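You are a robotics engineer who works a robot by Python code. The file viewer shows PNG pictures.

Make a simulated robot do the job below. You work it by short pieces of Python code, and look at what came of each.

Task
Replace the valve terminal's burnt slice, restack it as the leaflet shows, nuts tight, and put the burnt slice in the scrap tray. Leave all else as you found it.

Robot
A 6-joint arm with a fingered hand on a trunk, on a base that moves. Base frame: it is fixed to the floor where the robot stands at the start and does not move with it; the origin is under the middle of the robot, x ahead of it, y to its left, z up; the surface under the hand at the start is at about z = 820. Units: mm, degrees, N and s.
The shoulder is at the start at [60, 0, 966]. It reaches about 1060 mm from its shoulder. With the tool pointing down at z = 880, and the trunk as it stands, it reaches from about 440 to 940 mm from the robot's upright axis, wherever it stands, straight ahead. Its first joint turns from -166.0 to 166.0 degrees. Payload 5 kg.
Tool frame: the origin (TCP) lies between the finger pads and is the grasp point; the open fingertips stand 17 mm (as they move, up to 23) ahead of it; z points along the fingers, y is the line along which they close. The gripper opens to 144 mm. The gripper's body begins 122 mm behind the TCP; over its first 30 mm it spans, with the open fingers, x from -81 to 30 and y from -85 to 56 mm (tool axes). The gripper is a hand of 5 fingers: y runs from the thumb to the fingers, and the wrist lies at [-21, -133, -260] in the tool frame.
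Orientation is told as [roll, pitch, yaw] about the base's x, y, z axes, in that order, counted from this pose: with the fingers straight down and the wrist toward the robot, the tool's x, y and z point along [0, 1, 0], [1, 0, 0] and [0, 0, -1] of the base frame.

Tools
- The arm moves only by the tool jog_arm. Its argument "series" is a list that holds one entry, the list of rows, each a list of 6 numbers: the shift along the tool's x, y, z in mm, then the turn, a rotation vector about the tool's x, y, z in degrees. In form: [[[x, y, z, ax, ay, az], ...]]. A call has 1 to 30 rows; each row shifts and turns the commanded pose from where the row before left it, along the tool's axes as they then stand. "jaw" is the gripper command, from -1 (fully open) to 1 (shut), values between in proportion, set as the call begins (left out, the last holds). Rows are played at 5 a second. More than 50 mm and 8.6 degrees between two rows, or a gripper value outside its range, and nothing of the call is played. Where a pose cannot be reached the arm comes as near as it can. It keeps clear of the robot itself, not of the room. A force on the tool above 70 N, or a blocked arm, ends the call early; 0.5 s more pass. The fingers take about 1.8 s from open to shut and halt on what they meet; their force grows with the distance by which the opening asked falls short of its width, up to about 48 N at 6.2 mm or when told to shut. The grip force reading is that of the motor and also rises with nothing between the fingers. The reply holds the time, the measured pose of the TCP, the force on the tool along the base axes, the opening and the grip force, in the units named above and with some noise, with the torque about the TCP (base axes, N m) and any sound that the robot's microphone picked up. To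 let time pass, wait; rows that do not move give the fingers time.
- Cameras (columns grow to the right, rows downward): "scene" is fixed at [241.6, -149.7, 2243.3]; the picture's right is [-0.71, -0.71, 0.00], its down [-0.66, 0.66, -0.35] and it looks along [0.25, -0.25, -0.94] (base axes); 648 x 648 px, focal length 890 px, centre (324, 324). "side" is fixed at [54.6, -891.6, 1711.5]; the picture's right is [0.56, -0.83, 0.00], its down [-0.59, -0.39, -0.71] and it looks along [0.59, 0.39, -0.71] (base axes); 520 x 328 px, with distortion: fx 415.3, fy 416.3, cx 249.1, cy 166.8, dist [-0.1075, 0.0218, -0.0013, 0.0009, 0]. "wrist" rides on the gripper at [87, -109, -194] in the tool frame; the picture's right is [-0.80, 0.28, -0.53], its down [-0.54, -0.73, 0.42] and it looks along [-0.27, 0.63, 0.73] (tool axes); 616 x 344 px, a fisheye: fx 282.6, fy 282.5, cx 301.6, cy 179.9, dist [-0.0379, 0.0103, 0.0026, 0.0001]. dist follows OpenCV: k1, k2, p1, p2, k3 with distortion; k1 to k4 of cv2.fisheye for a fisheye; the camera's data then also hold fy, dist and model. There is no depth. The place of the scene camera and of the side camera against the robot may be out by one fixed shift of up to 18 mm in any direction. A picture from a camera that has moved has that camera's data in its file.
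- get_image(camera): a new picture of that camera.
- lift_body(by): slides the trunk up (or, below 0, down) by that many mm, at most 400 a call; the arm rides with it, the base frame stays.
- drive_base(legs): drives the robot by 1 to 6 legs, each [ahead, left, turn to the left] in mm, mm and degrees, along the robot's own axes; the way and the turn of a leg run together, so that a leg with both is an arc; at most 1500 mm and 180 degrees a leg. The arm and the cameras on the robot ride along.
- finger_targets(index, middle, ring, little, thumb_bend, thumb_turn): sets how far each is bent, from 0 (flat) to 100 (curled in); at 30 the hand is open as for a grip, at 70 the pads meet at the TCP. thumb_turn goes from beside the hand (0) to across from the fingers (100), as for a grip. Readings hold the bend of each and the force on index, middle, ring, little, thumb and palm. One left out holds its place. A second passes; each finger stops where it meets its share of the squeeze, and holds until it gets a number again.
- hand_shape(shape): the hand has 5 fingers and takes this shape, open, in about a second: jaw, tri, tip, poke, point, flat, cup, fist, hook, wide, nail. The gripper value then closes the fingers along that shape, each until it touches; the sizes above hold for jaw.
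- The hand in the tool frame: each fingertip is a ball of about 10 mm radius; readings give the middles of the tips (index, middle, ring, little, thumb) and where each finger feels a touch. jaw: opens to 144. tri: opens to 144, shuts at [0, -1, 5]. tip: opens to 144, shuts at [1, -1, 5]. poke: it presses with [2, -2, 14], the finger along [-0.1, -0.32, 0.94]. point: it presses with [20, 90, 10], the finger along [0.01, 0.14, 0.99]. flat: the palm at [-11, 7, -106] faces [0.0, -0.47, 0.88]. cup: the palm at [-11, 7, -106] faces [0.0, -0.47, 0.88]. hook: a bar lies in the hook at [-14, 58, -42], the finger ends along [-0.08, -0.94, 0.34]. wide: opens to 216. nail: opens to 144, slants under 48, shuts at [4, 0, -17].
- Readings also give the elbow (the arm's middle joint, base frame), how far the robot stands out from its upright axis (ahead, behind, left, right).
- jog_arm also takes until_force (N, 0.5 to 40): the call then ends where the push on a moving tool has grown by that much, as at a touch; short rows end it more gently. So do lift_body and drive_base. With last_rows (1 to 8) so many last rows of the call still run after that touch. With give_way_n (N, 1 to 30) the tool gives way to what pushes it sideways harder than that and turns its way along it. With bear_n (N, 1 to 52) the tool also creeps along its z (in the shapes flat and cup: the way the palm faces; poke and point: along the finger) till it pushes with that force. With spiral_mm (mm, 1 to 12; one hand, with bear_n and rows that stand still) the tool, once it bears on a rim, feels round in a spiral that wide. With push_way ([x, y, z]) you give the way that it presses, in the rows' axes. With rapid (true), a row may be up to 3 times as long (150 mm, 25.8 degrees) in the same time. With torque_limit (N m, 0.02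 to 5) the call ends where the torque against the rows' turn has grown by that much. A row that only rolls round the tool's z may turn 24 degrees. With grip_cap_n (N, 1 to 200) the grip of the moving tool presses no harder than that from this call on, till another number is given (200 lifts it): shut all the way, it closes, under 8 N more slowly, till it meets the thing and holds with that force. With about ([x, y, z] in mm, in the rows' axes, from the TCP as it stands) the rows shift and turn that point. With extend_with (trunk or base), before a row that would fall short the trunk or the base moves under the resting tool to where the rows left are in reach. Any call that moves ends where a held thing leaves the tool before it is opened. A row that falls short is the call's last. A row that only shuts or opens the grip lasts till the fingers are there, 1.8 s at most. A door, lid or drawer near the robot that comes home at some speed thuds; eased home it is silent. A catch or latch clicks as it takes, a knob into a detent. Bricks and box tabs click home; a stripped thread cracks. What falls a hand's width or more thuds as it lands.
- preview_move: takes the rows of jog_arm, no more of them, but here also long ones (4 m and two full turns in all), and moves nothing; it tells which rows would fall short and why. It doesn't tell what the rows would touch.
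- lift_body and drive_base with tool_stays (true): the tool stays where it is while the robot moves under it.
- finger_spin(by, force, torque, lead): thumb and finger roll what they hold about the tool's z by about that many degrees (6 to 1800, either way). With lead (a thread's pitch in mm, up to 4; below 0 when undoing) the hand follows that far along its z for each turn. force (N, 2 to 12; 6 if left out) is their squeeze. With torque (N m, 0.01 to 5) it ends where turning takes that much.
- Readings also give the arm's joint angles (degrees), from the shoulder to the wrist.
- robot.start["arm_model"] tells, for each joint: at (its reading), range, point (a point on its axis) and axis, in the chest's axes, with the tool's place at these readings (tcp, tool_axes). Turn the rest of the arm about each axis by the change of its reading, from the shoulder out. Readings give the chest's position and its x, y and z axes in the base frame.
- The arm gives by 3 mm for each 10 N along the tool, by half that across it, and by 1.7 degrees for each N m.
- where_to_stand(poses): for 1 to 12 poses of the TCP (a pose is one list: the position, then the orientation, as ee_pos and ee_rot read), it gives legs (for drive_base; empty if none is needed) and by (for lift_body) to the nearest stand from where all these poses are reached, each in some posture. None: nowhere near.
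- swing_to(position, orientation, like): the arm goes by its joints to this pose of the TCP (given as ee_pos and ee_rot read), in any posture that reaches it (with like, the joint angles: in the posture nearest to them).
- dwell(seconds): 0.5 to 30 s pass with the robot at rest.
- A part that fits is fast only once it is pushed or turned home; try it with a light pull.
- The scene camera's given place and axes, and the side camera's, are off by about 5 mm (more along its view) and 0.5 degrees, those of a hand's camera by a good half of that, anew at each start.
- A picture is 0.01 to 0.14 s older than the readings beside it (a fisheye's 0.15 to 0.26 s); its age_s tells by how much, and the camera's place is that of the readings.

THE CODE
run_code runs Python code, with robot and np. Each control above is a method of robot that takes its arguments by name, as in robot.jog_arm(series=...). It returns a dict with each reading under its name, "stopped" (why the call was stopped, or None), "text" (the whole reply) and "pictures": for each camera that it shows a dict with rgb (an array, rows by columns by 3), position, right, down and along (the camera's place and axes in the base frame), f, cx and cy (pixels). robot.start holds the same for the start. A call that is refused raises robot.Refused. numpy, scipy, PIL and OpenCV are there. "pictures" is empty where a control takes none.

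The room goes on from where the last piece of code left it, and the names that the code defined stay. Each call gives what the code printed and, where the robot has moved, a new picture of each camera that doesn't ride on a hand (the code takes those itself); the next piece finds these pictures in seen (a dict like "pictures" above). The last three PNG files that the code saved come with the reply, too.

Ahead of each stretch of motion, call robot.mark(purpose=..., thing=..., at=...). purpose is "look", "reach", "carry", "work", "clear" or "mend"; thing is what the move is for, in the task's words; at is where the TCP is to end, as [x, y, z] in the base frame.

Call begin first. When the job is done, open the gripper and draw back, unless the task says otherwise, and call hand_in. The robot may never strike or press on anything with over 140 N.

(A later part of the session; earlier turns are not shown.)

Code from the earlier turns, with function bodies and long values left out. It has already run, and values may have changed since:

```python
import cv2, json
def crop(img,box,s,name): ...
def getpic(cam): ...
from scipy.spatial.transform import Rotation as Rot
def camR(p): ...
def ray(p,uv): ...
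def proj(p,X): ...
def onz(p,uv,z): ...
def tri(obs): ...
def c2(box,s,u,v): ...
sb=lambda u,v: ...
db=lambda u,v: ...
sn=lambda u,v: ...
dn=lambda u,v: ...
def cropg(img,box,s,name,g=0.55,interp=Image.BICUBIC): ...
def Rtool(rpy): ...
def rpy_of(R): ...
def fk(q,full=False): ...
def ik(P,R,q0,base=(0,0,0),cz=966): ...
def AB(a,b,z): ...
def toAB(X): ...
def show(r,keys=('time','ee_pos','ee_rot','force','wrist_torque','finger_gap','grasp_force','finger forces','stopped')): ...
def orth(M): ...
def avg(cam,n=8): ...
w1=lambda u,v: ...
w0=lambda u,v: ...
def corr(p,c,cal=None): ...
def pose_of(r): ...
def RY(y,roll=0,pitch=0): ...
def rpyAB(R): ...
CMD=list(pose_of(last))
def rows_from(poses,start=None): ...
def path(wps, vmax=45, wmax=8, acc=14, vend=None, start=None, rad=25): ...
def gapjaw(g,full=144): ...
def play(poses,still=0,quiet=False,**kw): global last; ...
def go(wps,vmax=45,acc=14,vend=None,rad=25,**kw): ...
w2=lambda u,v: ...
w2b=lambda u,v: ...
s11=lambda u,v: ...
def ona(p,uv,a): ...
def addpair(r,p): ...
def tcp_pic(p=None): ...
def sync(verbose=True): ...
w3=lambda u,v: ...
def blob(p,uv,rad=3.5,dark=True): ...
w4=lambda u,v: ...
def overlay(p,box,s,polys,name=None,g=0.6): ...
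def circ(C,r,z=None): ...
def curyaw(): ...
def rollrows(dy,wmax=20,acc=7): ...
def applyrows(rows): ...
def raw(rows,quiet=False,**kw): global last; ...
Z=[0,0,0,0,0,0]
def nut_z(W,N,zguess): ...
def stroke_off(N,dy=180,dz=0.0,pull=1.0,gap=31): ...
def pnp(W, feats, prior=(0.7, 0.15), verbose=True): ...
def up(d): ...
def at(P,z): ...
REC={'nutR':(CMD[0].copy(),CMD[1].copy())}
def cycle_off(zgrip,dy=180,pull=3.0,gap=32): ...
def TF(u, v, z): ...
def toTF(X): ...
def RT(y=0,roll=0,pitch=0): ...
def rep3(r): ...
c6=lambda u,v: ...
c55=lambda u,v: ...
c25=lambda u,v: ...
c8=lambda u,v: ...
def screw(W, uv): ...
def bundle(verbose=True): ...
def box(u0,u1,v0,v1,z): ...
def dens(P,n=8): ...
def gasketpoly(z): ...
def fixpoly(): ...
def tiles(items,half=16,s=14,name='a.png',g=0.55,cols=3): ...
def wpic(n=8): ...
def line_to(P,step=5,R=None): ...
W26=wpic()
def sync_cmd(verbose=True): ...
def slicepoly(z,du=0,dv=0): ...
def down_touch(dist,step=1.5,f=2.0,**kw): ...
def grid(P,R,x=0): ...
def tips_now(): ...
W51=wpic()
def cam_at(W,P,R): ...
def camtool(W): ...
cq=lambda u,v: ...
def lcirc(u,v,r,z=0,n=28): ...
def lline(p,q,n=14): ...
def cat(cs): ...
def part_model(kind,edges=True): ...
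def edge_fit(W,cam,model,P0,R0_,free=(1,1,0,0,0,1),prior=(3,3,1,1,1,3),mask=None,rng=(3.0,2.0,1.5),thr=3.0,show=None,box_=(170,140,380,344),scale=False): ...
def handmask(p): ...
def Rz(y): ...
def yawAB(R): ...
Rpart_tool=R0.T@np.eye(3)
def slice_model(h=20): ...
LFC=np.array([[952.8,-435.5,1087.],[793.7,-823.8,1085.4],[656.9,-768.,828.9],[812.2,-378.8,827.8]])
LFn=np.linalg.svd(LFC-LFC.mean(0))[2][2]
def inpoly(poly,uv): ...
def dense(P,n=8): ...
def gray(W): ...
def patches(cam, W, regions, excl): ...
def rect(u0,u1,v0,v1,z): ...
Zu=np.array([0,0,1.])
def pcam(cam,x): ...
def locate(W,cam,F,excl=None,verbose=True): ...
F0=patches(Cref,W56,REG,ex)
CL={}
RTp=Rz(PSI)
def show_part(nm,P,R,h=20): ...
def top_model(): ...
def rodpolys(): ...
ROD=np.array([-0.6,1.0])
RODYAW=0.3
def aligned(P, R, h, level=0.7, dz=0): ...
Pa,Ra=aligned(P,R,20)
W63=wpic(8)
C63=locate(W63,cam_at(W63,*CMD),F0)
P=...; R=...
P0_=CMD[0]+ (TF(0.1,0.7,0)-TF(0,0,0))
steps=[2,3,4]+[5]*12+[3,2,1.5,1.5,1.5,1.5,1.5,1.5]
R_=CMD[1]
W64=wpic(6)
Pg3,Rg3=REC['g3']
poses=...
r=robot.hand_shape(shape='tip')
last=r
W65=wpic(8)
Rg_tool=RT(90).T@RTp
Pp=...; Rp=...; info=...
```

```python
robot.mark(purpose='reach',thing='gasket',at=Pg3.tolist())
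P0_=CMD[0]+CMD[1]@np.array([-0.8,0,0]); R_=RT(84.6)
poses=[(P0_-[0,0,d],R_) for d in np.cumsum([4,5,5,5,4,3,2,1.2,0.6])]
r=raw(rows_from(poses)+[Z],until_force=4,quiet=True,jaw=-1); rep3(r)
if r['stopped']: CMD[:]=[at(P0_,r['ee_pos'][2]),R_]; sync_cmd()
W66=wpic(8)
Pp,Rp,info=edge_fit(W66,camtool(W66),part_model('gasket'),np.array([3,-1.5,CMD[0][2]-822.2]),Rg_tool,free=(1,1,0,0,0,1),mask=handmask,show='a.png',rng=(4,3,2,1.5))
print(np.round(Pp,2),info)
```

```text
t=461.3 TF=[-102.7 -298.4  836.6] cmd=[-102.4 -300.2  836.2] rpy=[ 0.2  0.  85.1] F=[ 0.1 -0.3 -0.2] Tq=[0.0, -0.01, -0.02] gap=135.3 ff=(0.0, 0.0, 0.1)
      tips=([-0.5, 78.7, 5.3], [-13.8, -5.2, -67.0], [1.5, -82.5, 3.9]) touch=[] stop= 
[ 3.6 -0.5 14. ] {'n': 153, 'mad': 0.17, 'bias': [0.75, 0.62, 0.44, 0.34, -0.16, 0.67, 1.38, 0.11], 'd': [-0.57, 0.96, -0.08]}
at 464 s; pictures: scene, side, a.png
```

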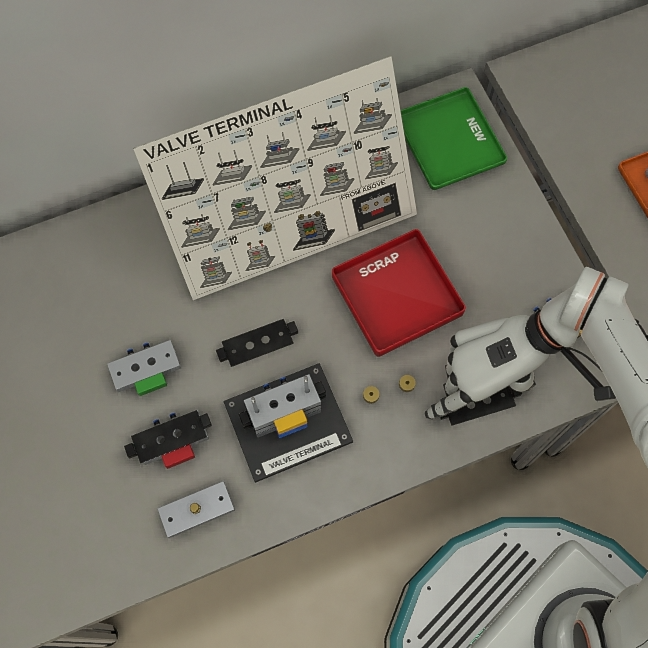

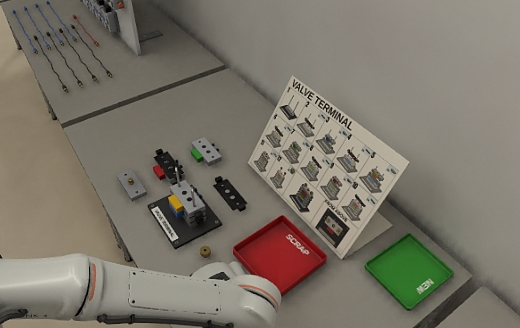

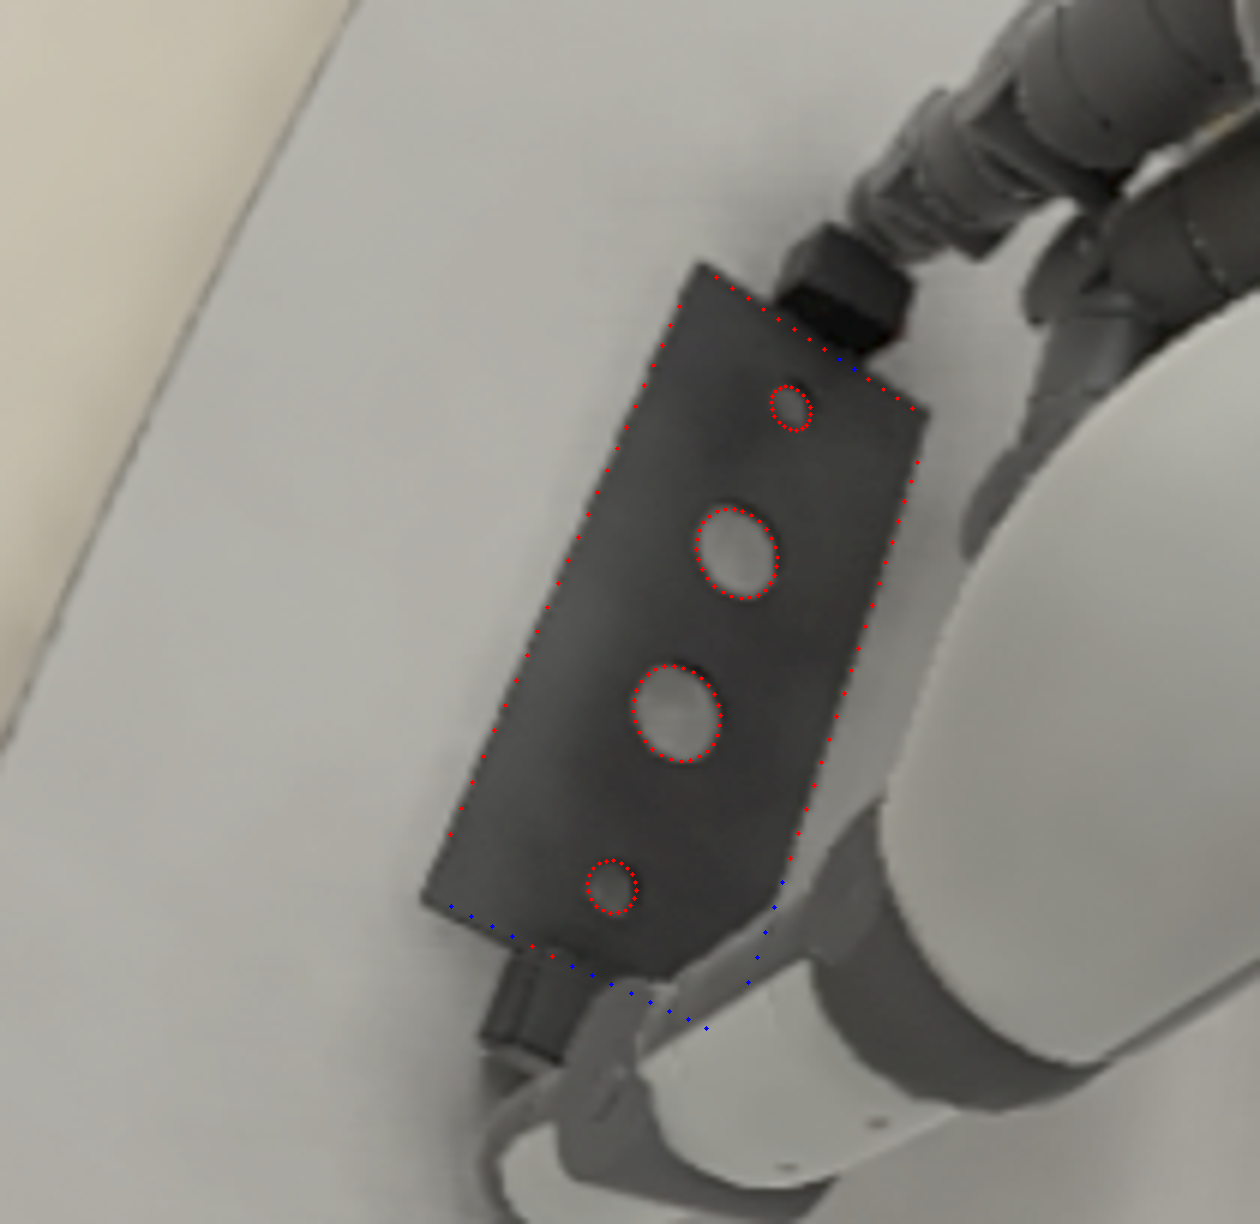

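```python
r=raw([Z],jaw=1,grip_cap_n=9,quiet=True); rep3(r)
W67=wpic(6)
Pp,Rp,info=edge_fit(W67,camtool(W67),part_model('gasket'),np.array([3,-1.5,CMD[0][2]-822.2]),Rg_tool,free=(1,1,0,0,0,1),mask=handmask,rng=(4,3,2,1.5))
print(np.round(Pp,2),info)
cropg(W51['rgb'],(0,0,616,344),2,'a.png'); cropg(W26['rgb'],(0,0,616,344),2,'b.png')
```

```text
t=467.2 TF=[-102.8 -298.6  837. ] cmd=[-102.4 -300.2  836.2] rpy=[ 0.2  0.1 85.1] F=[-0.2  0.   1.2] Tq=[-0.11, 0.02, 0.02] gap=131.5 ff=(9.2, 0.1, 10.0)
      tips=([0.7, 78.0, 4.6], [-12.1, -4.8, -76.2], [-0.6, -79.5, 4.0]) touch=[[1.7, 70.3, 3.4], [-0.5, -70.7, 4.2]] stop= 
[ 3.5  0.2 14. ] {'n': 152, 'mad': 0.15, 'bias': [0.69, 0.47, 0.42, 0.4, -0.16, 0.6, 1.43, 0.17], 'd': [-0.49, 1.73, -0.03]}
at 467 s; pictures: scene, side, a.png, b.png
```

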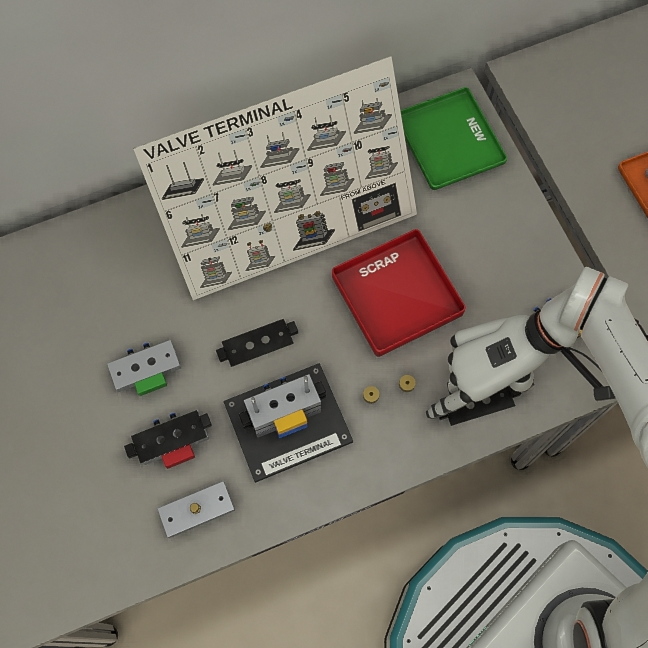

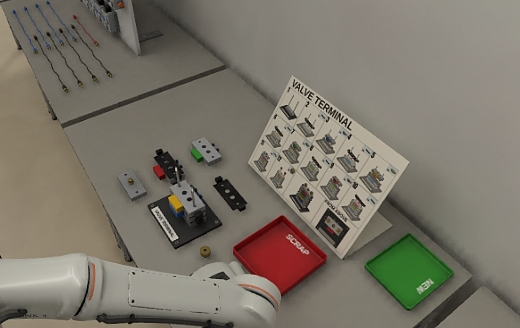

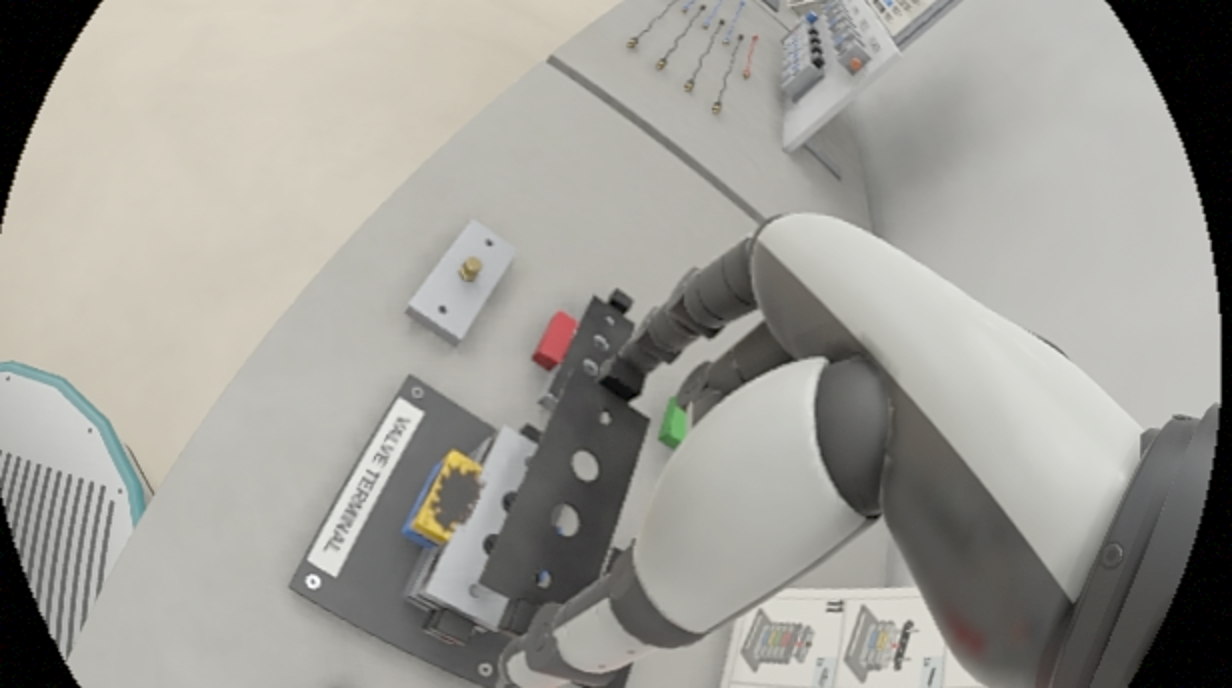

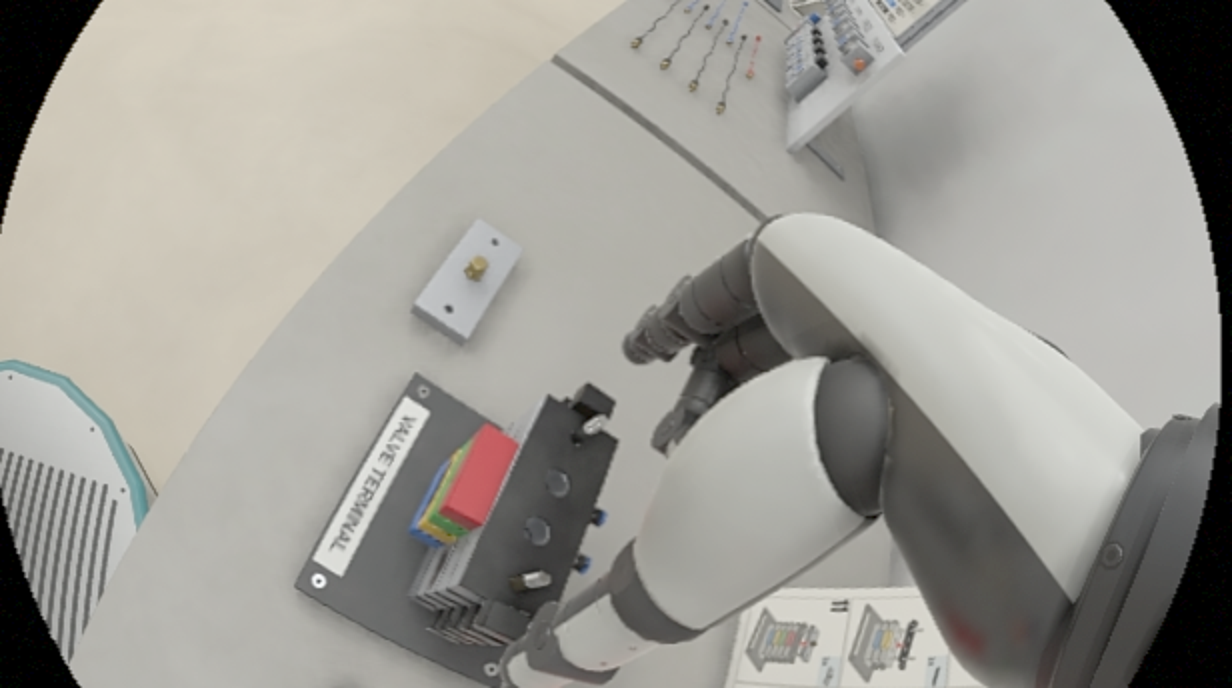

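```python
Ph=TF(3.5,0,988)
robot.mark(purpose='carry',thing='gasket',at=TF(3.5,0,910.3).tolist())
poses=path([(CMD[0]+[0,0,50],CMD[1]),(TF(-35,-150,1000),RT(88)),(TF(3.5,0,999),RT(90)),(Ph,RT(90))],vmax=45,acc=11,vend=4,rad=30)
print(len(poses),[np.round(toTF(p)).tolist() for p,_ in poses[-9:]])
r=play(poses,still=3,quiet=True); rep3(r)
W68=wpic(10)
Cref90=cam_at(W51,*W51['cmd'])
ex=np.zeros((344,616),np.uint8)
cv2.fillPoly(ex,[np.array([(200,225),(262,195),(262,150),(310,135),(340,130),(385,100),(420,100),(616,200),(616,344),(490,344),(450,290),(362,290),(355,344),(250,344),(250,322),(198,310)])],255)
def imreg(cam,poly,z): return ([onz(cam,p,z) for p in poly],np.array([0,0,z],float),Zu)
REG90=[(list(LFC),LFC.mean(0),LFn),(rect(-88,-55,-86,86,832.5),TF(0,0,832.5),Zu),(rect(0,55,-86,-66,832.5),TF(0,0,832.5),Zu),
     (rect(-93-24,-93+24,185.7-55,185.7+55,834),TF(0,0,834),Zu),imreg(Cref90,[(310,28),(335,2),(380,8),(380,45),(358,60)],825),
     imreg(Cref90,[(392,20),(400,6),(460,6),(440,40),(396,52)],880),imreg(Cref90,[(8,186),(40,200),(66,245),(36,315),(10,250)],300),imreg(Cref90,[(270,26),(284,22),(286,38),(272,38)],820.7)]
F90=patches(Cref90,W51,REG90,ex); print(len(F90))
for k in ('W23','W26','W28','W38','W51','W68'):
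    w=globals()[k]; print(k,end=' '); CL[k]=locate(w,cam_at(w,*w['cmd']),F90)
def gasket_model(): return cat([lcirc(0,42,3.7,-.75,20),lcirc(0,-42,3.7,-.75,20),lcirc(0,14,7,-.75),lcirc(0,-14,7,-.75),lline((24,-55,0),(24,55,0),24),lline((-24,-55,-1.5),(-24,55,-1.5),24)])
GP={}
for k in ('W28','W38','W51','W68'):
    w=globals()[k]; P0_=TF(0,0,w['cmd'][0][2]-13.5)
    P,R,info=edge_fit(w,CL[k],gasket_model(),P0_,RTp,free=(1,1,1,1,1,1),prior=(3,3,1.0,1.5,4,3),mask=handmask,thr=2,rng=(4,3,2,1.5),show='a.png' if k=='W68' else None); show_part(k+' held',P,R,0.75); print(info); GP[k]=(P,R)
overlay(dict(CL['W26'],rgb=W26['rgb']),(235,190,335,310),9,rodpolys(),'b.png')
```

```text
13 [[-67.0, -222.0, 946.0], [-52.0, -188.0, 971.0], [-37.0, -153.0, 994.0], [-25.0, -112.0, 1000.0], [-14.0, -69.0, 999.0], [-5.0, -33.0, 999.0], [2.0, -8.0, 999.0], [3.0, -0.0, 992.0], [3.0, -0.0, 988.0]]
t=471.6 TF=[  3.8   0.2 987.1] cmd=[  3.5  -0.  988. ] rpy=[ 0.3  0.  90.1] F=[ 0.2  0.1 -0.3] Tq=[-0.01, -0.0, -0.01] gap=135.2 ff=(10.4, 0.1, 10.8)
      tips=([-0.3, 73.4, 6.3], [-12.5, -3.4, -83.6], [0.5, -81.4, 3.6]) touch=[[1.3, 66.6, 5.1], [-0.4, -73.8, 4.1]] stop= 
151
W23 locate n 137 med 0.19 dP [-0.07, -0.9] 0.79 dR [0.07, -0.02, -0.26] sd [0.07, 0.04, 0.07, 0.01, 0.01, 0.01]
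W26 locate n 130 med 0.17 dP [0.92, -0.24] 0.6 dR [-0.08, 0.09, 0.14] sd [0.06, 0.04, 0.06, 0.01, 0.01, 0.01]
W28 locate n 117 med 0.15 dP [0.42, 0.72] 0.47 dR [-0.1, 0.09, 0.2] sd [0.05, 0.04, 0.08, 0.01, 0.01, 0.01]
W38 locate n 111 med 0.17 dP [1.05, -0.38] 1.31 dR [0.25, -0.09, -0.32] sd [0.06, 0.05, 0.08, 0.01, 0.01, 0.01]
W51 locate n 149 med 0.0 dP [0.0, 0.0] 0.0 dR [0.0, 0.0, 0.0] sd [0.03, 0.03, 0.04, 0.01, 0.01, 0.0]
W68 locate n 114 med 0.14 dP [0.3, -0.02] -0.03 dR [0.29, 0.06, -0.28] sd [0.04, 0.05, 0.07, 0.01, 0.01, 0.01]
W28 held top [-0.79, 0.29, 976.53] rot [-1.3, 3.76, -1.08] botL [-0.11, 42.25, 974.83] botR [-1.57, -41.71, 976.74]
{'n': 137, 'mad': 0.11, 'bias': [0.33, 0.29, 0.46, 0.28, -0.63, 0.12], 'd': [-0.79, 0.29, 1.03, -1.27, 3.77, -1.04]}
W38 held top [-0.5, 0.65, 977.73] rot [-0.18, 1.23, -0.33] botL [-0.28, 42.64, 976.85] botR [-0.75, -41.35, 977.11]
{'n': 135, 'mad': 0.18, 'bias': [0.44, 0.2, 0.36, 0.38, -0.09, 0.05], 'd': [-0.5, 0.65, 2.23, -0.18, 1.23, -0.32]}
W51 held top [-1.75, -2.7, 979.75] rot [-1.16, 3.03, -0.92] botL [-1.17, 39.27, 978.16] botR [-2.42, -44.7, 979.85]
{'n': 125, 'mad': 0.13, 'bias': [0.75, 0.49, 0.38, 0.41, -0.14, 0.0], 'd': [-1.75, -2.7, 4.25, -1.13, 3.04, -0.89]}
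W68 held top [-0.65, -5.23, 976.16] rot [-1.27, 1.21, -0.36] botL [-0.43, 36.74, 974.48] botR [-0.91, -47.24, 976.35]
{'n': 129, 'mad': 0.14, 'bias': [0.51, 0.56, 0.49, 0.33, -0.03, -0.12], 'd': [-0.65, -5.23, 1.66, -1.27, 1.21, -0.34]}
at 472 s; pictures: scene, side, a.png, b.png
```

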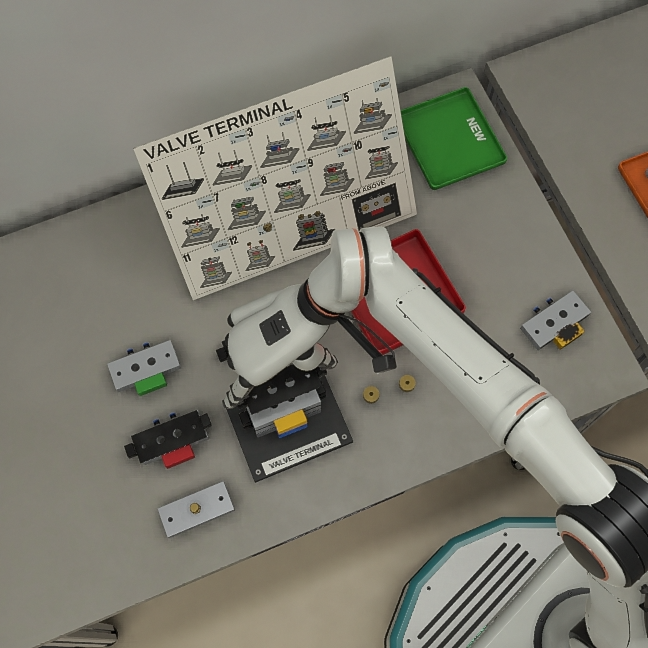

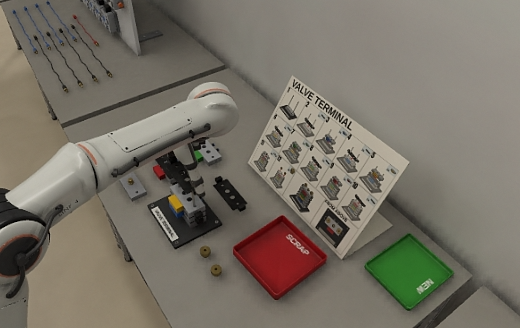

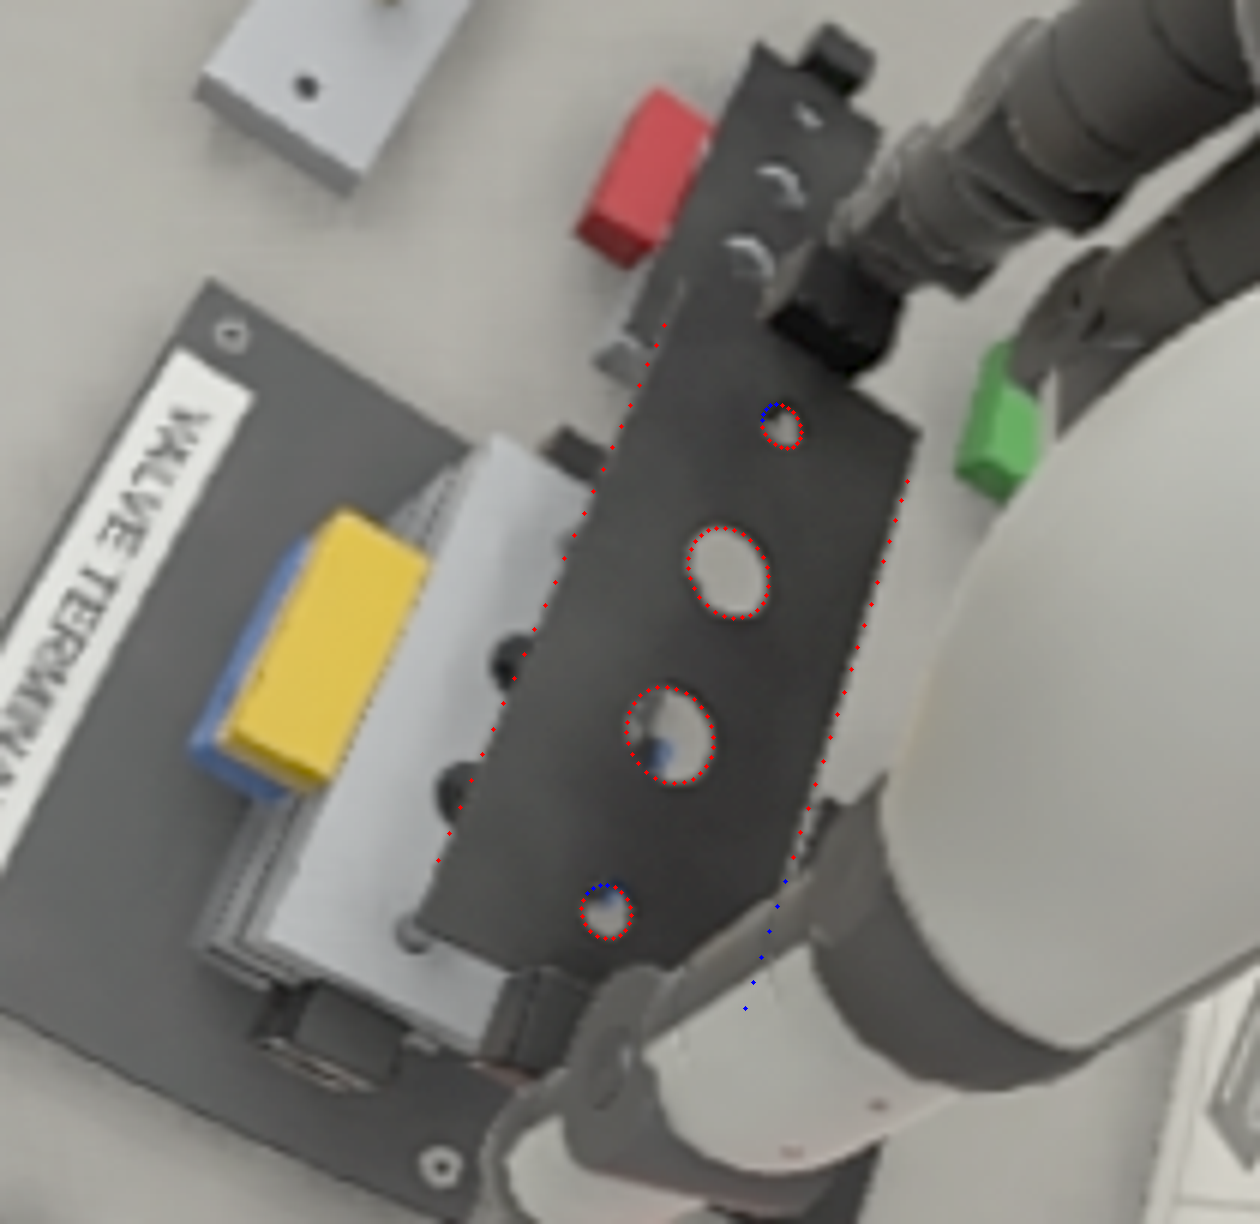

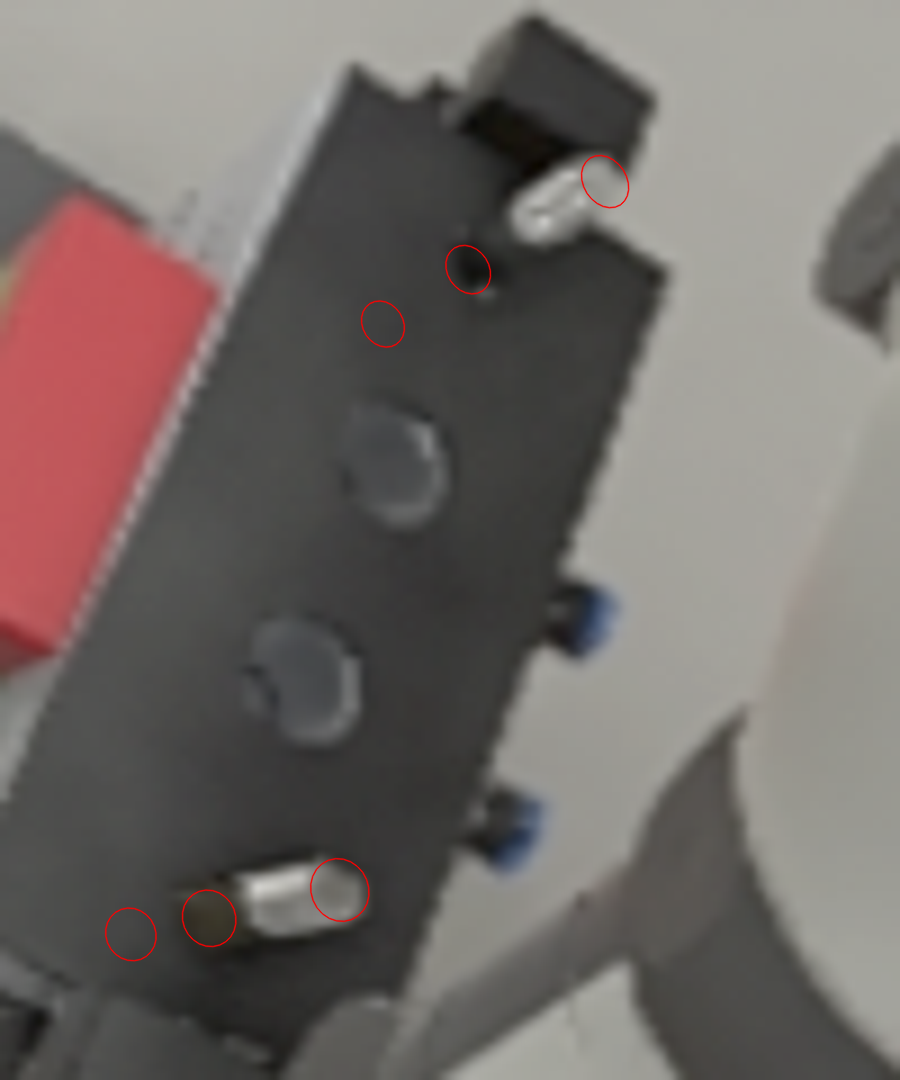

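```python
for k in ('W66','W67','W52','W53','W29','W30'):
    w=globals()[k]; z0=w['cmd'][0][2]-822.2
    Pp,Rp,info=edge_fit(w,camtool(w),gasket_model(),np.array([2,-1,z0]),Rg_tool,free=(1,1,1,1,1,1),prior=(3,3,1.0,1.5,4,3),mask=handmask,thr=2,rng=(4,3,2,1.5))
    print(k,round(z0,1),round(w['read'][0][2]-822.2,1),np.round(Pp,2),info['d'],info['bias'])
W69=wpic(8)
for w in (W68,W69):
    Pp,Rp,info=edge_fit(w,camtool(w),gasket_model(),np.array([3,-3,14]),Rg_tool,free=(1,1,1,1,1,1),prior=(3,3,1.0,1.5,4,3),mask=handmask,thr=2,rng=(4,3,2,1.5))
    print(np.round(Pp,2),info['d'],info['bias'])
m=cat([lcirc(0,14,7,0),lcirc(0,-14,7,0),lline((24.3,-45,0),(24.3,55,0),24),lline((-24.3,-55,-1.5),(-24.3,55,-1.5),24)])
for k in ('W23','W26'):
    P,R,info=edge_fit(globals()[k],CL[k],m,TF(0,0,939.5),RTp,free=(1,1,0,0,0,1),mask=handmask,thr=1.5); show_part(k+' stack',P,R,0); print(info)
m=cat([lline((-24,-55,0),(-24,-25,0),10),lline((-24,55,0),(-24,25,0),10),lline((-24,-55,0),(0,-55,0),10),lline((-24,55,0),(-2,55,0),10)])
for k in ('W51','W68'):
    P,R,info=edge_fit(globals()[k],CL[k],m,TF(0,0,895),RTp,free=(1,1,0,0,0,1),thr=1.5); show_part(k+' stack',P,R,0); print(info)
```

```text
W66 14.0 14.4 [ 5.1 -2.4 10.2] [-3.08, -1.43, 3.82, -0.92, 2.35, -0.4] [0.82, 0.6, 0.45, 0.38, -0.19, 0.01]
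W67 14.0 14.8 [ 4.7 -1.3 10.9] [-2.72, -0.3, 3.11, -0.65, 1.84, -0.23] [0.69, 0.4, 0.47, 0.44, -0.16, -0.03]
W52 13.8 13.1 [ 4.3 -2.5 11.1] [-2.35, -1.51, 2.67, -0.36, 1.27, -0.45] [0.62, 0.48, 0.46, 0.38, -0.06, -0.08]
W53 13.8 12.9 [ 4.1 -1.9 11.2] [-2.09, -0.9, 2.65, -0.54, 1.77, -0.56] [0.6, 0.6, 0.41, 0.37, -0.2, 0.04]
W29 17.5 17.5 [ 1.7 -0.6 12.7] [0.26, 0.44, 4.79, -1.02, 2.57, -1.33] [0.46, 0.42, 0.43, 0.38, -0.29, 0.04]
W30 17.2 17.2 [ 1.1 -3.1 13.9] [0.85, -2.13, 3.33, -0.18, 0.96, -1.0] [0.74, 0.53, 0.51, 0.42, -0.05, -0.06]
[ 4.5 -5.2 11.7] [-1.47, -2.22, 2.32, -1.62, 1.19, -0.09] [0.51, 0.57, 0.49, 0.33, -0.03, -0.13]
[ 4.5 -5.2 11.7] [-1.47, -2.22, 2.32, -1.62, 1.21, -0.1] [0.51, 0.57, 0.48, 0.33, -0.04, -0.14]
W23 stack top [-0.81, -0.5, 939.5] rot [0.0, 0.0, 0.03] botL [-0.84, 41.5, 939.5] botR [-0.78, -42.5, 939.5]
{'n': 100, 'mad': 0.22, 'bias': [0.31, 0.38, 0.18, -0.76], 'd': [-0.81, -0.5, 0.03]}
W26 stack top [-0.12, 0.08, 939.5] rot [0.0, 0.0, -0.88] botL [0.53, 42.08, 939.5] botR [-0.77, -41.91, 939.5]
{'n': 100, 'mad': 0.15, 'bias': [0.45, 0.39, 0.53, -0.27], 'd': [-0.12, 0.08, -0.88]}
W51 stack top [-1.27, -0.38, 895.0] rot [0.0, 0.0, -0.24] botL [-1.09, 41.62, 895.0] botR [-1.44, -42.38, 895.0]
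{'n': 40, 'mad': 0.1, 'bias': [-0.12, -0.13, -0.16, 0.23], 'd': [-1.27, -0.38, -0.24]}
W68 stack top [-0.0, -0.8, 895.0] rot [0.0, 0.0, 0.13] botL [-0.1, 41.2, 895.0] botR [0.09, -42.8, 895.0]
{'n': 38, 'mad': 0.07, 'bias': [-0.02, -0.02, -0.19, 0.27], 'd': [-0.0, -0.8, 0.13]}
at 472 s; pictures: none, as the robot has not moved
```

```python
ROD90=np.array([-0.3,-0.3])
def gasket_pose(W,cam,zb=3.4,show=None,P0_=None):
    # 6-dof fit, with the depth and tilt bias of this fit (measured on gaskets lying flat) taken out
    P0_=W['cmd'][0]+W['cmd'][1]@np.array([3,-3,14.]) if P0_ is None else P0_
    P,R,info=edge_fit(W,cam,gasket_model(),P0_,RTp,free=(1,1,1,1,1,1),prior=(3,3,1.0,1.5,4,3),mask=handmask,thr=2,rng=(4,3,2,1.5),show=show)
    d=P-cam['position']; P=P+d*zb/abs(d[2]); R=R@Rot.from_euler('xyz',[0.6,-1.8,0.25],degrees=True).as_matrix(); return P,R,info
def aligned(P,R,h,level=0.7,dz=0,rod=None,yaw=None):
    rod=ROD if rod is None else rod; e=Rot.from_matrix(RTp.T@R).as_euler('xyz',degrees=True)
    Rn=RTp@Rot.from_euler('xyz',[e[0]*(1-level),e[1]*(1-level),RODYAW if yaw is None else yaw],degrees=True).as_matrix(); dR=Rn@R.T
    B=P+R@[0,0,-h]; Bn=TF(rod[0],rod[1],B[2]+dz)
    return Bn+dR@(CMD[0]-B),dR@CMD[1]
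P,R,info=gasket_pose(W68,CL['W68']); show_part('held',P,R,1.5)
Pa,Ra=aligned(P,R,0.75,level=0.6,rod=ROD90,yaw=0); print(toTF(Pa),rpyAB(Ra))
r=play([((Pa+CMD[0])/2,Ra),(Pa-[0,0,0.7],Ra),(Pa-[0,0,1.5],Ra)],still=1,quiet=True); rep3(r)
W70=wpic(10); C70=locate(W70,cam_at(W70,*CMD),F90)
P,R,info=gasket_pose(W70,C70,show='a.png'); show_part('held',P,R,1.5)
```

```text
held top [0.71, -3.56, 972.88] rot [-0.73, -0.54, -0.09] botL [0.79, 38.42, 970.84] botR [0.65, -45.57, 971.91]
[  2.6   3.2 988. ] [ 0.3 -0.4 90.5]
t=472.5 TF=[  3.2   1.6 986.4] cmd=[  2.6   3.2 986.5] rpy=[ 0.3  0.  90.1] F=[ 0.2  0.4 -0.2] Tq=[0.01, 0.0, -0.01] gap=131.0 ff=(9.2, 0.1, 9.0)
      tips=([0.0, 76.5, 5.4], [-12.5, -3.4, -83.6], [0.2, -80.2, 3.9]) touch=[[0.4, 68.4, 1.7], [0.2, -70.3, 4.1]] stop= 
locate n 119 med 0.11 dP [0.41, -0.33] 1.17 dR [-0.14, -0.24, -0.32] sd [0.04, 0.04, 0.07, 0.01, 0.01, 0.01]
held top [-0.88, 2.72, 974.94] rot [0.17, 0.1, -0.76] botL [-0.33, 44.72, 973.56] botR [-1.44, -39.27, 973.32]
at 473 s; pictures: scene, side, a.png
```

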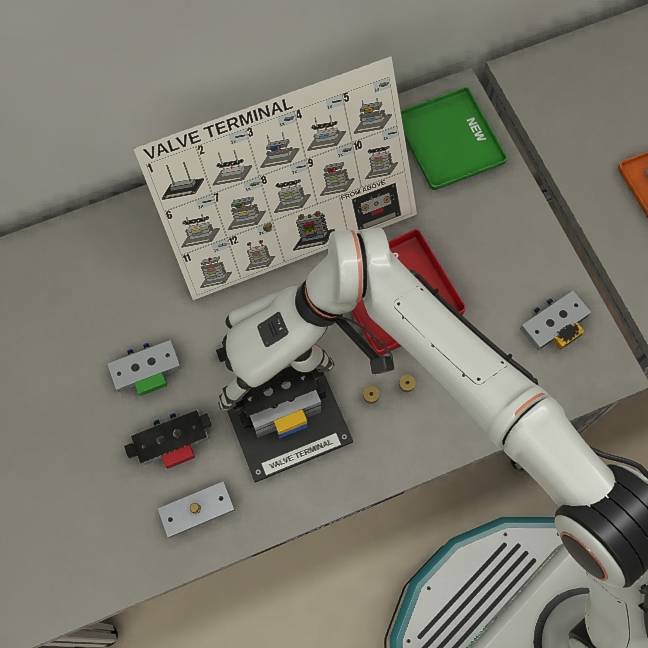

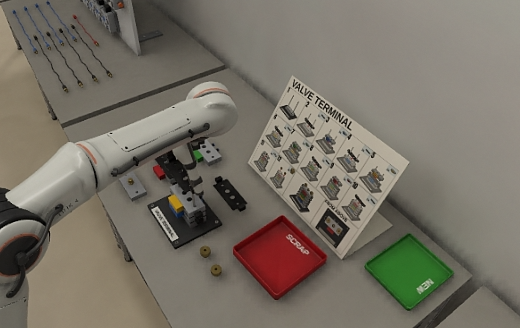

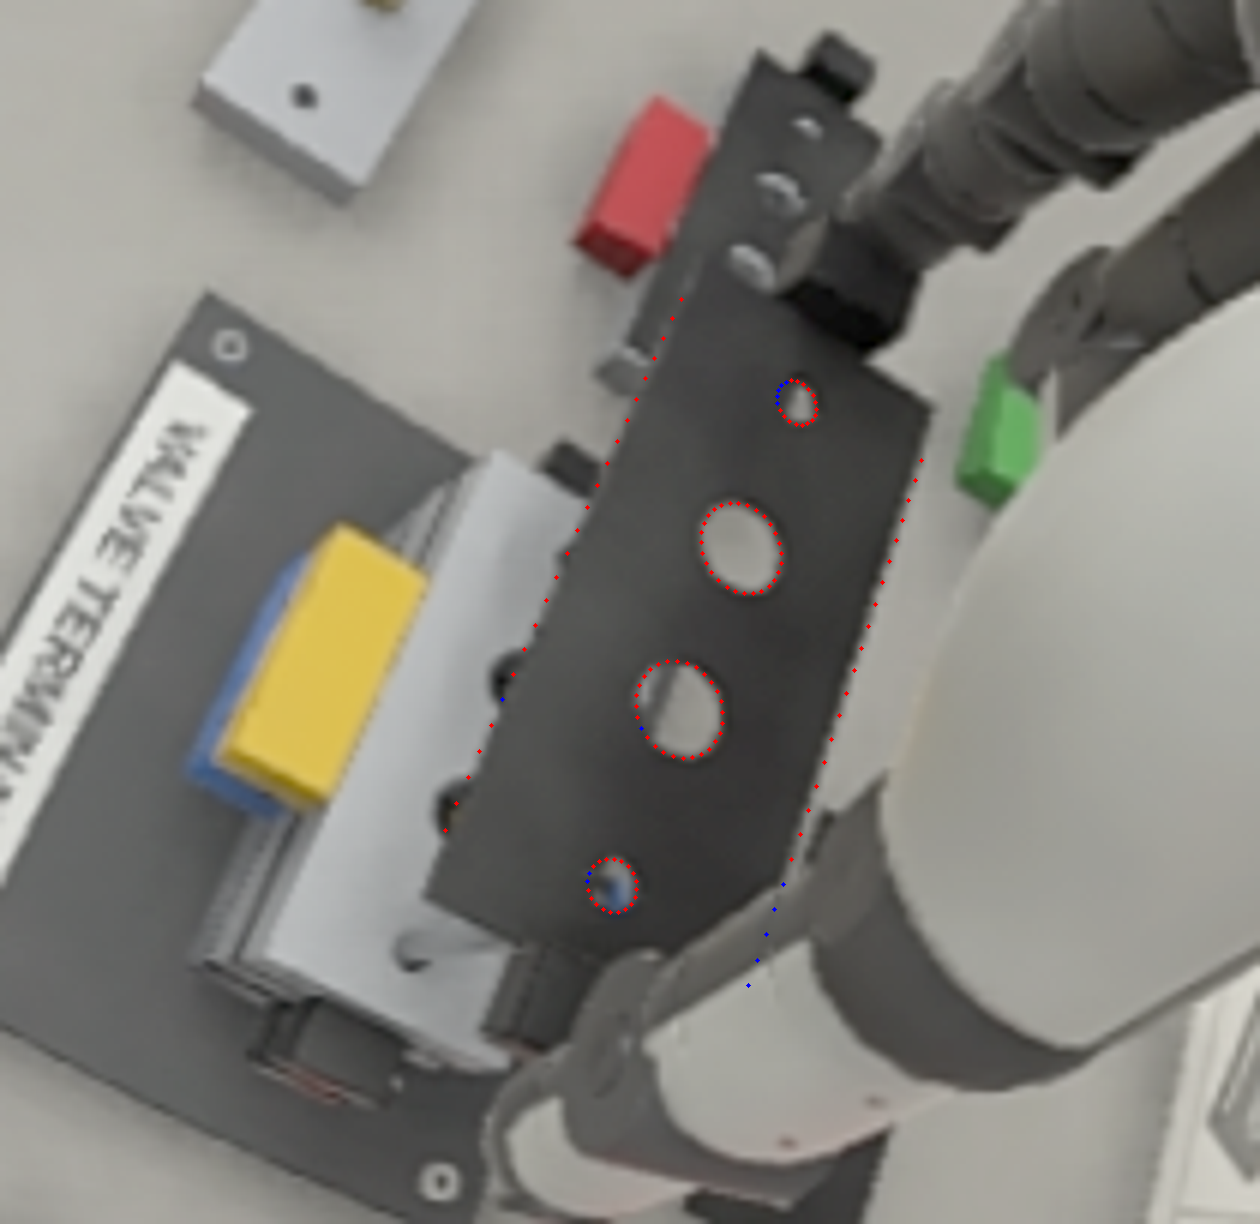

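```python
def intool(W):
    Pp,Rp,info=edge_fit(W,camtool(W),gasket_model(),np.array([3,-2,14.]),Rg_tool,free=(1,1,0,0,0,1),prior=(3,3,1.0,1.5,4,3),mask=handmask,thr=2,rng=(4,3,2,1.5)); return np.round(Pp[:2],2),info['d'][2]
print(intool(W68),intool(W70))
for i in range(8):
    r=robot.dwell(seconds=0.5); last=r; w=avg('wrist',1)
    print(r['time'],r['finger_gap'],r['fingertips'][0],r['fingertips'][4],r['finger forces'][0],r['finger forces'][4],r['bend'],intool(w))
```

```text
(array([ 3.6, -4.2]), 0.55) (array([3.3, 0.4]), -0.26)
473.0 131.0 [0.0, 76.5, 5.4] [0.2, -80.2, 3.9] 9.2 9.1 [33.0, 100.0, 100.0, 100.0, 33.0, 97.0] (array([3.4, 0.4]), -0.39)
473.5 131.0 [0.0, 76.5, 5.4] [0.2, -80.2, 3.9] 9.2 9.2 [33.0, 100.0, 100.0, 100.0, 33.0, 97.0] (array([3.4, 0.4]), -0.36)
474.0 131.0 [0.0, 76.5, 5.4] [0.2, -80.2, 3.9] 9.2 9.1 [33.0, 100.0, 100.0, 100.0, 33.0, 97.0] (array([3.4, 0.4]), -0.38)
474.6 131.0 [0.0, 76.5, 5.4] [0.2, -80.2, 3.9] 9.2 9.1 [33.0, 100.0, 100.0, 100.0, 33.0, 97.0] (array([3.4, 0.4]), -0.39)
475.1 131.0 [0.0, 76.5, 5.4] [0.2, -80.2, 3.9] 9.2 9.2 [33.0, 100.0, 100.0, 100.0, 33.0, 97.0] (array([3.4, 0.4]), -0.37)
475.6 131.0 [0.0, 76.5, 5.4] [0.2, -80.2, 3.9] 9.2 9.1 [33.0, 100.0, 100.0, 100.0, 33.0, 97.0] (array([3.4, 0.4]), -0.35)
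476.1 134.1 [0.0, 76.5, 5.4] [1.2, -81.0, 4.1] 8.9 9.0 [32.0, 100.0, 100.0, 100.0, 33.0, 97.0] (array([ 3.9, -0.2]), -0.34)
476.6 134.1 [0.0, 76.5, 5.4] [1.2, -81.0, 4.1] 8.9 9.0 [32.0, 100.0, 100.0, 100.0, 33.0, 97.0] (array([ 3.9, -0.2]), -0.41)
at 477 s; pictures: scene, side
```

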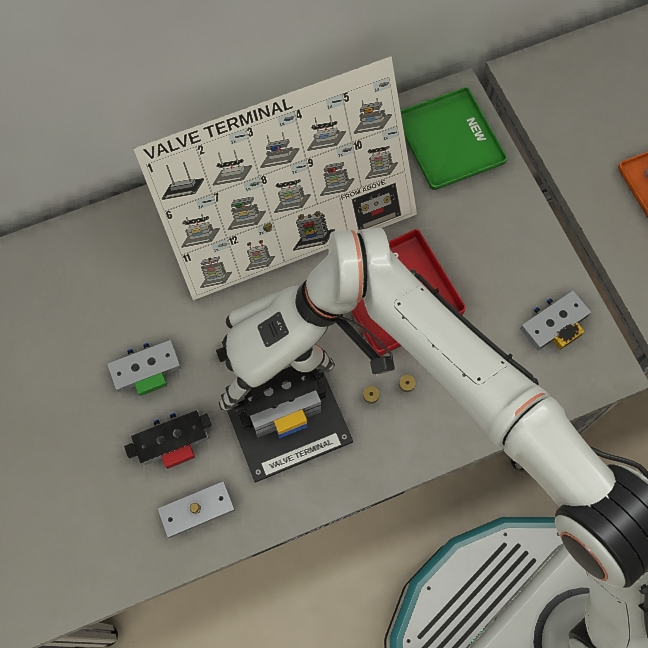

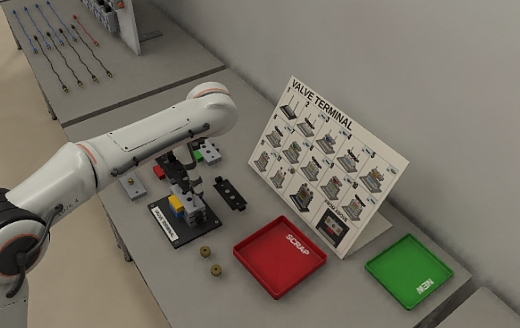

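```python
def gasket_pose2(W,cam,zt=14.4,show=None):
    ct=camtool(W); Pp,Rp,info=edge_fit(W,ct,gasket_model(),np.array([3,-2,zt]),Rg_tool,free=(1,1,0,0,0,1),prior=(3,3,1.0,1.5,4,3),mask=handmask,thr=2,rng=(4,3,2,1.5),show=show)
    Rt=camR(cam)@camR(ct).T; Pt=cam['position']-Rt@ct['position']; return Pt+Rt@Pp,Rt@Rp,info
W71=wpic(8); C71=locate(W71,cam_at(W71,*CMD),F90)
P1,R1,_=gasket_pose(W71,C71); show_part('6dof',P1,R1,1.5)
P2,R2,_=gasket_pose2(W71,C71); show_part('3dof',P2,R2,1.5)
Pa,Ra=aligned((P1+P2)/2,R2,0.75,level=0,rod=ROD90,yaw=0); print(toTF(Pa),rpyAB(Ra))
r=raw(rows_from([((Pa+CMD[0])/2,Ra),(Pa-[0,0,1],Ra),(Pa-[0,0,2],Ra),(Pa-[0,0,3],Ra)])+[Z],quiet=True); rep3(r)
W72=wpic(10); C72=locate(W72,cam_at(W72,*CMD),F90)
P1,R1,_=gasket_pose(W72,C72); show_part('6dof',P1,R1,1.5)
P2,R2,_=gasket_pose2(W72,C72); show_part('3dof',P2,R2,1.5)
overlay(dict(C72,rgb=W72['rgb']),(245,190,335,310),9,rodpolys()[::3],'a.png'); cropg(W72['rgb'],(245,190,335,310),9,'b.png')
```

```text
locate n 138 med 0.11 dP [0.96, -0.69] 0.22 dR [-0.13, -0.24, -0.34] sd [0.04, 0.04, 0.06, 0.01, 0.01, 0.01]
6dof top [-0.92, 1.82, 974.05] rot [-0.66, 0.31, -1.11] botL [-0.12, 43.8, 972.07] botR [-1.74, -40.18, 973.03]
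3dof top [-0.23, 2.66, 972.34] rot [0.3, 0.08, -0.64] botL [0.24, 44.67, 971.06] botR [-0.7, -39.33, 970.62]
[  2.8   0.6 986.5] [ 0.3 -0.4 91.2]
t=477.6 TF=[  2.8   0.8 984.2] cmd=[  2.8   0.6 983.5] rpy=[ 0.6 -0.3 91.1] F=[-0.1  0.2 -0.5] Tq=[-0.01, -0.0, 0.0] gap=134.1 ff=(9.0, 0.0, 9.1)
      tips=([0.0, 76.5, 5.4], [-12.5, -3.4, -83.6], [1.2, -81.0, 4.1]) touch=[[1.0, 69.3, 4.2], [1.1, -70.9, 5.0]] stop= 
locate n 128 med 0.23 dP [0.13, 0.01] 0.57 dR [0.03, 0.27, -0.0] sd [0.04, 0.06, 0.07, 0.01, 0.01, 0.01]
6dof top [-0.03, 1.9, 967.66] rot [0.59, -0.7, 0.53] botL [-0.41, 43.91, 966.6] botR [0.39, -40.08, 965.73]
3dof top [-0.81, 0.76, 969.71] rot [0.47, 0.59, 0.45] botL [-1.16, 42.77, 968.55] botR [-0.5, -41.23, 967.87]
at 478 s; pictures: scene, side, a.png, b.png
```

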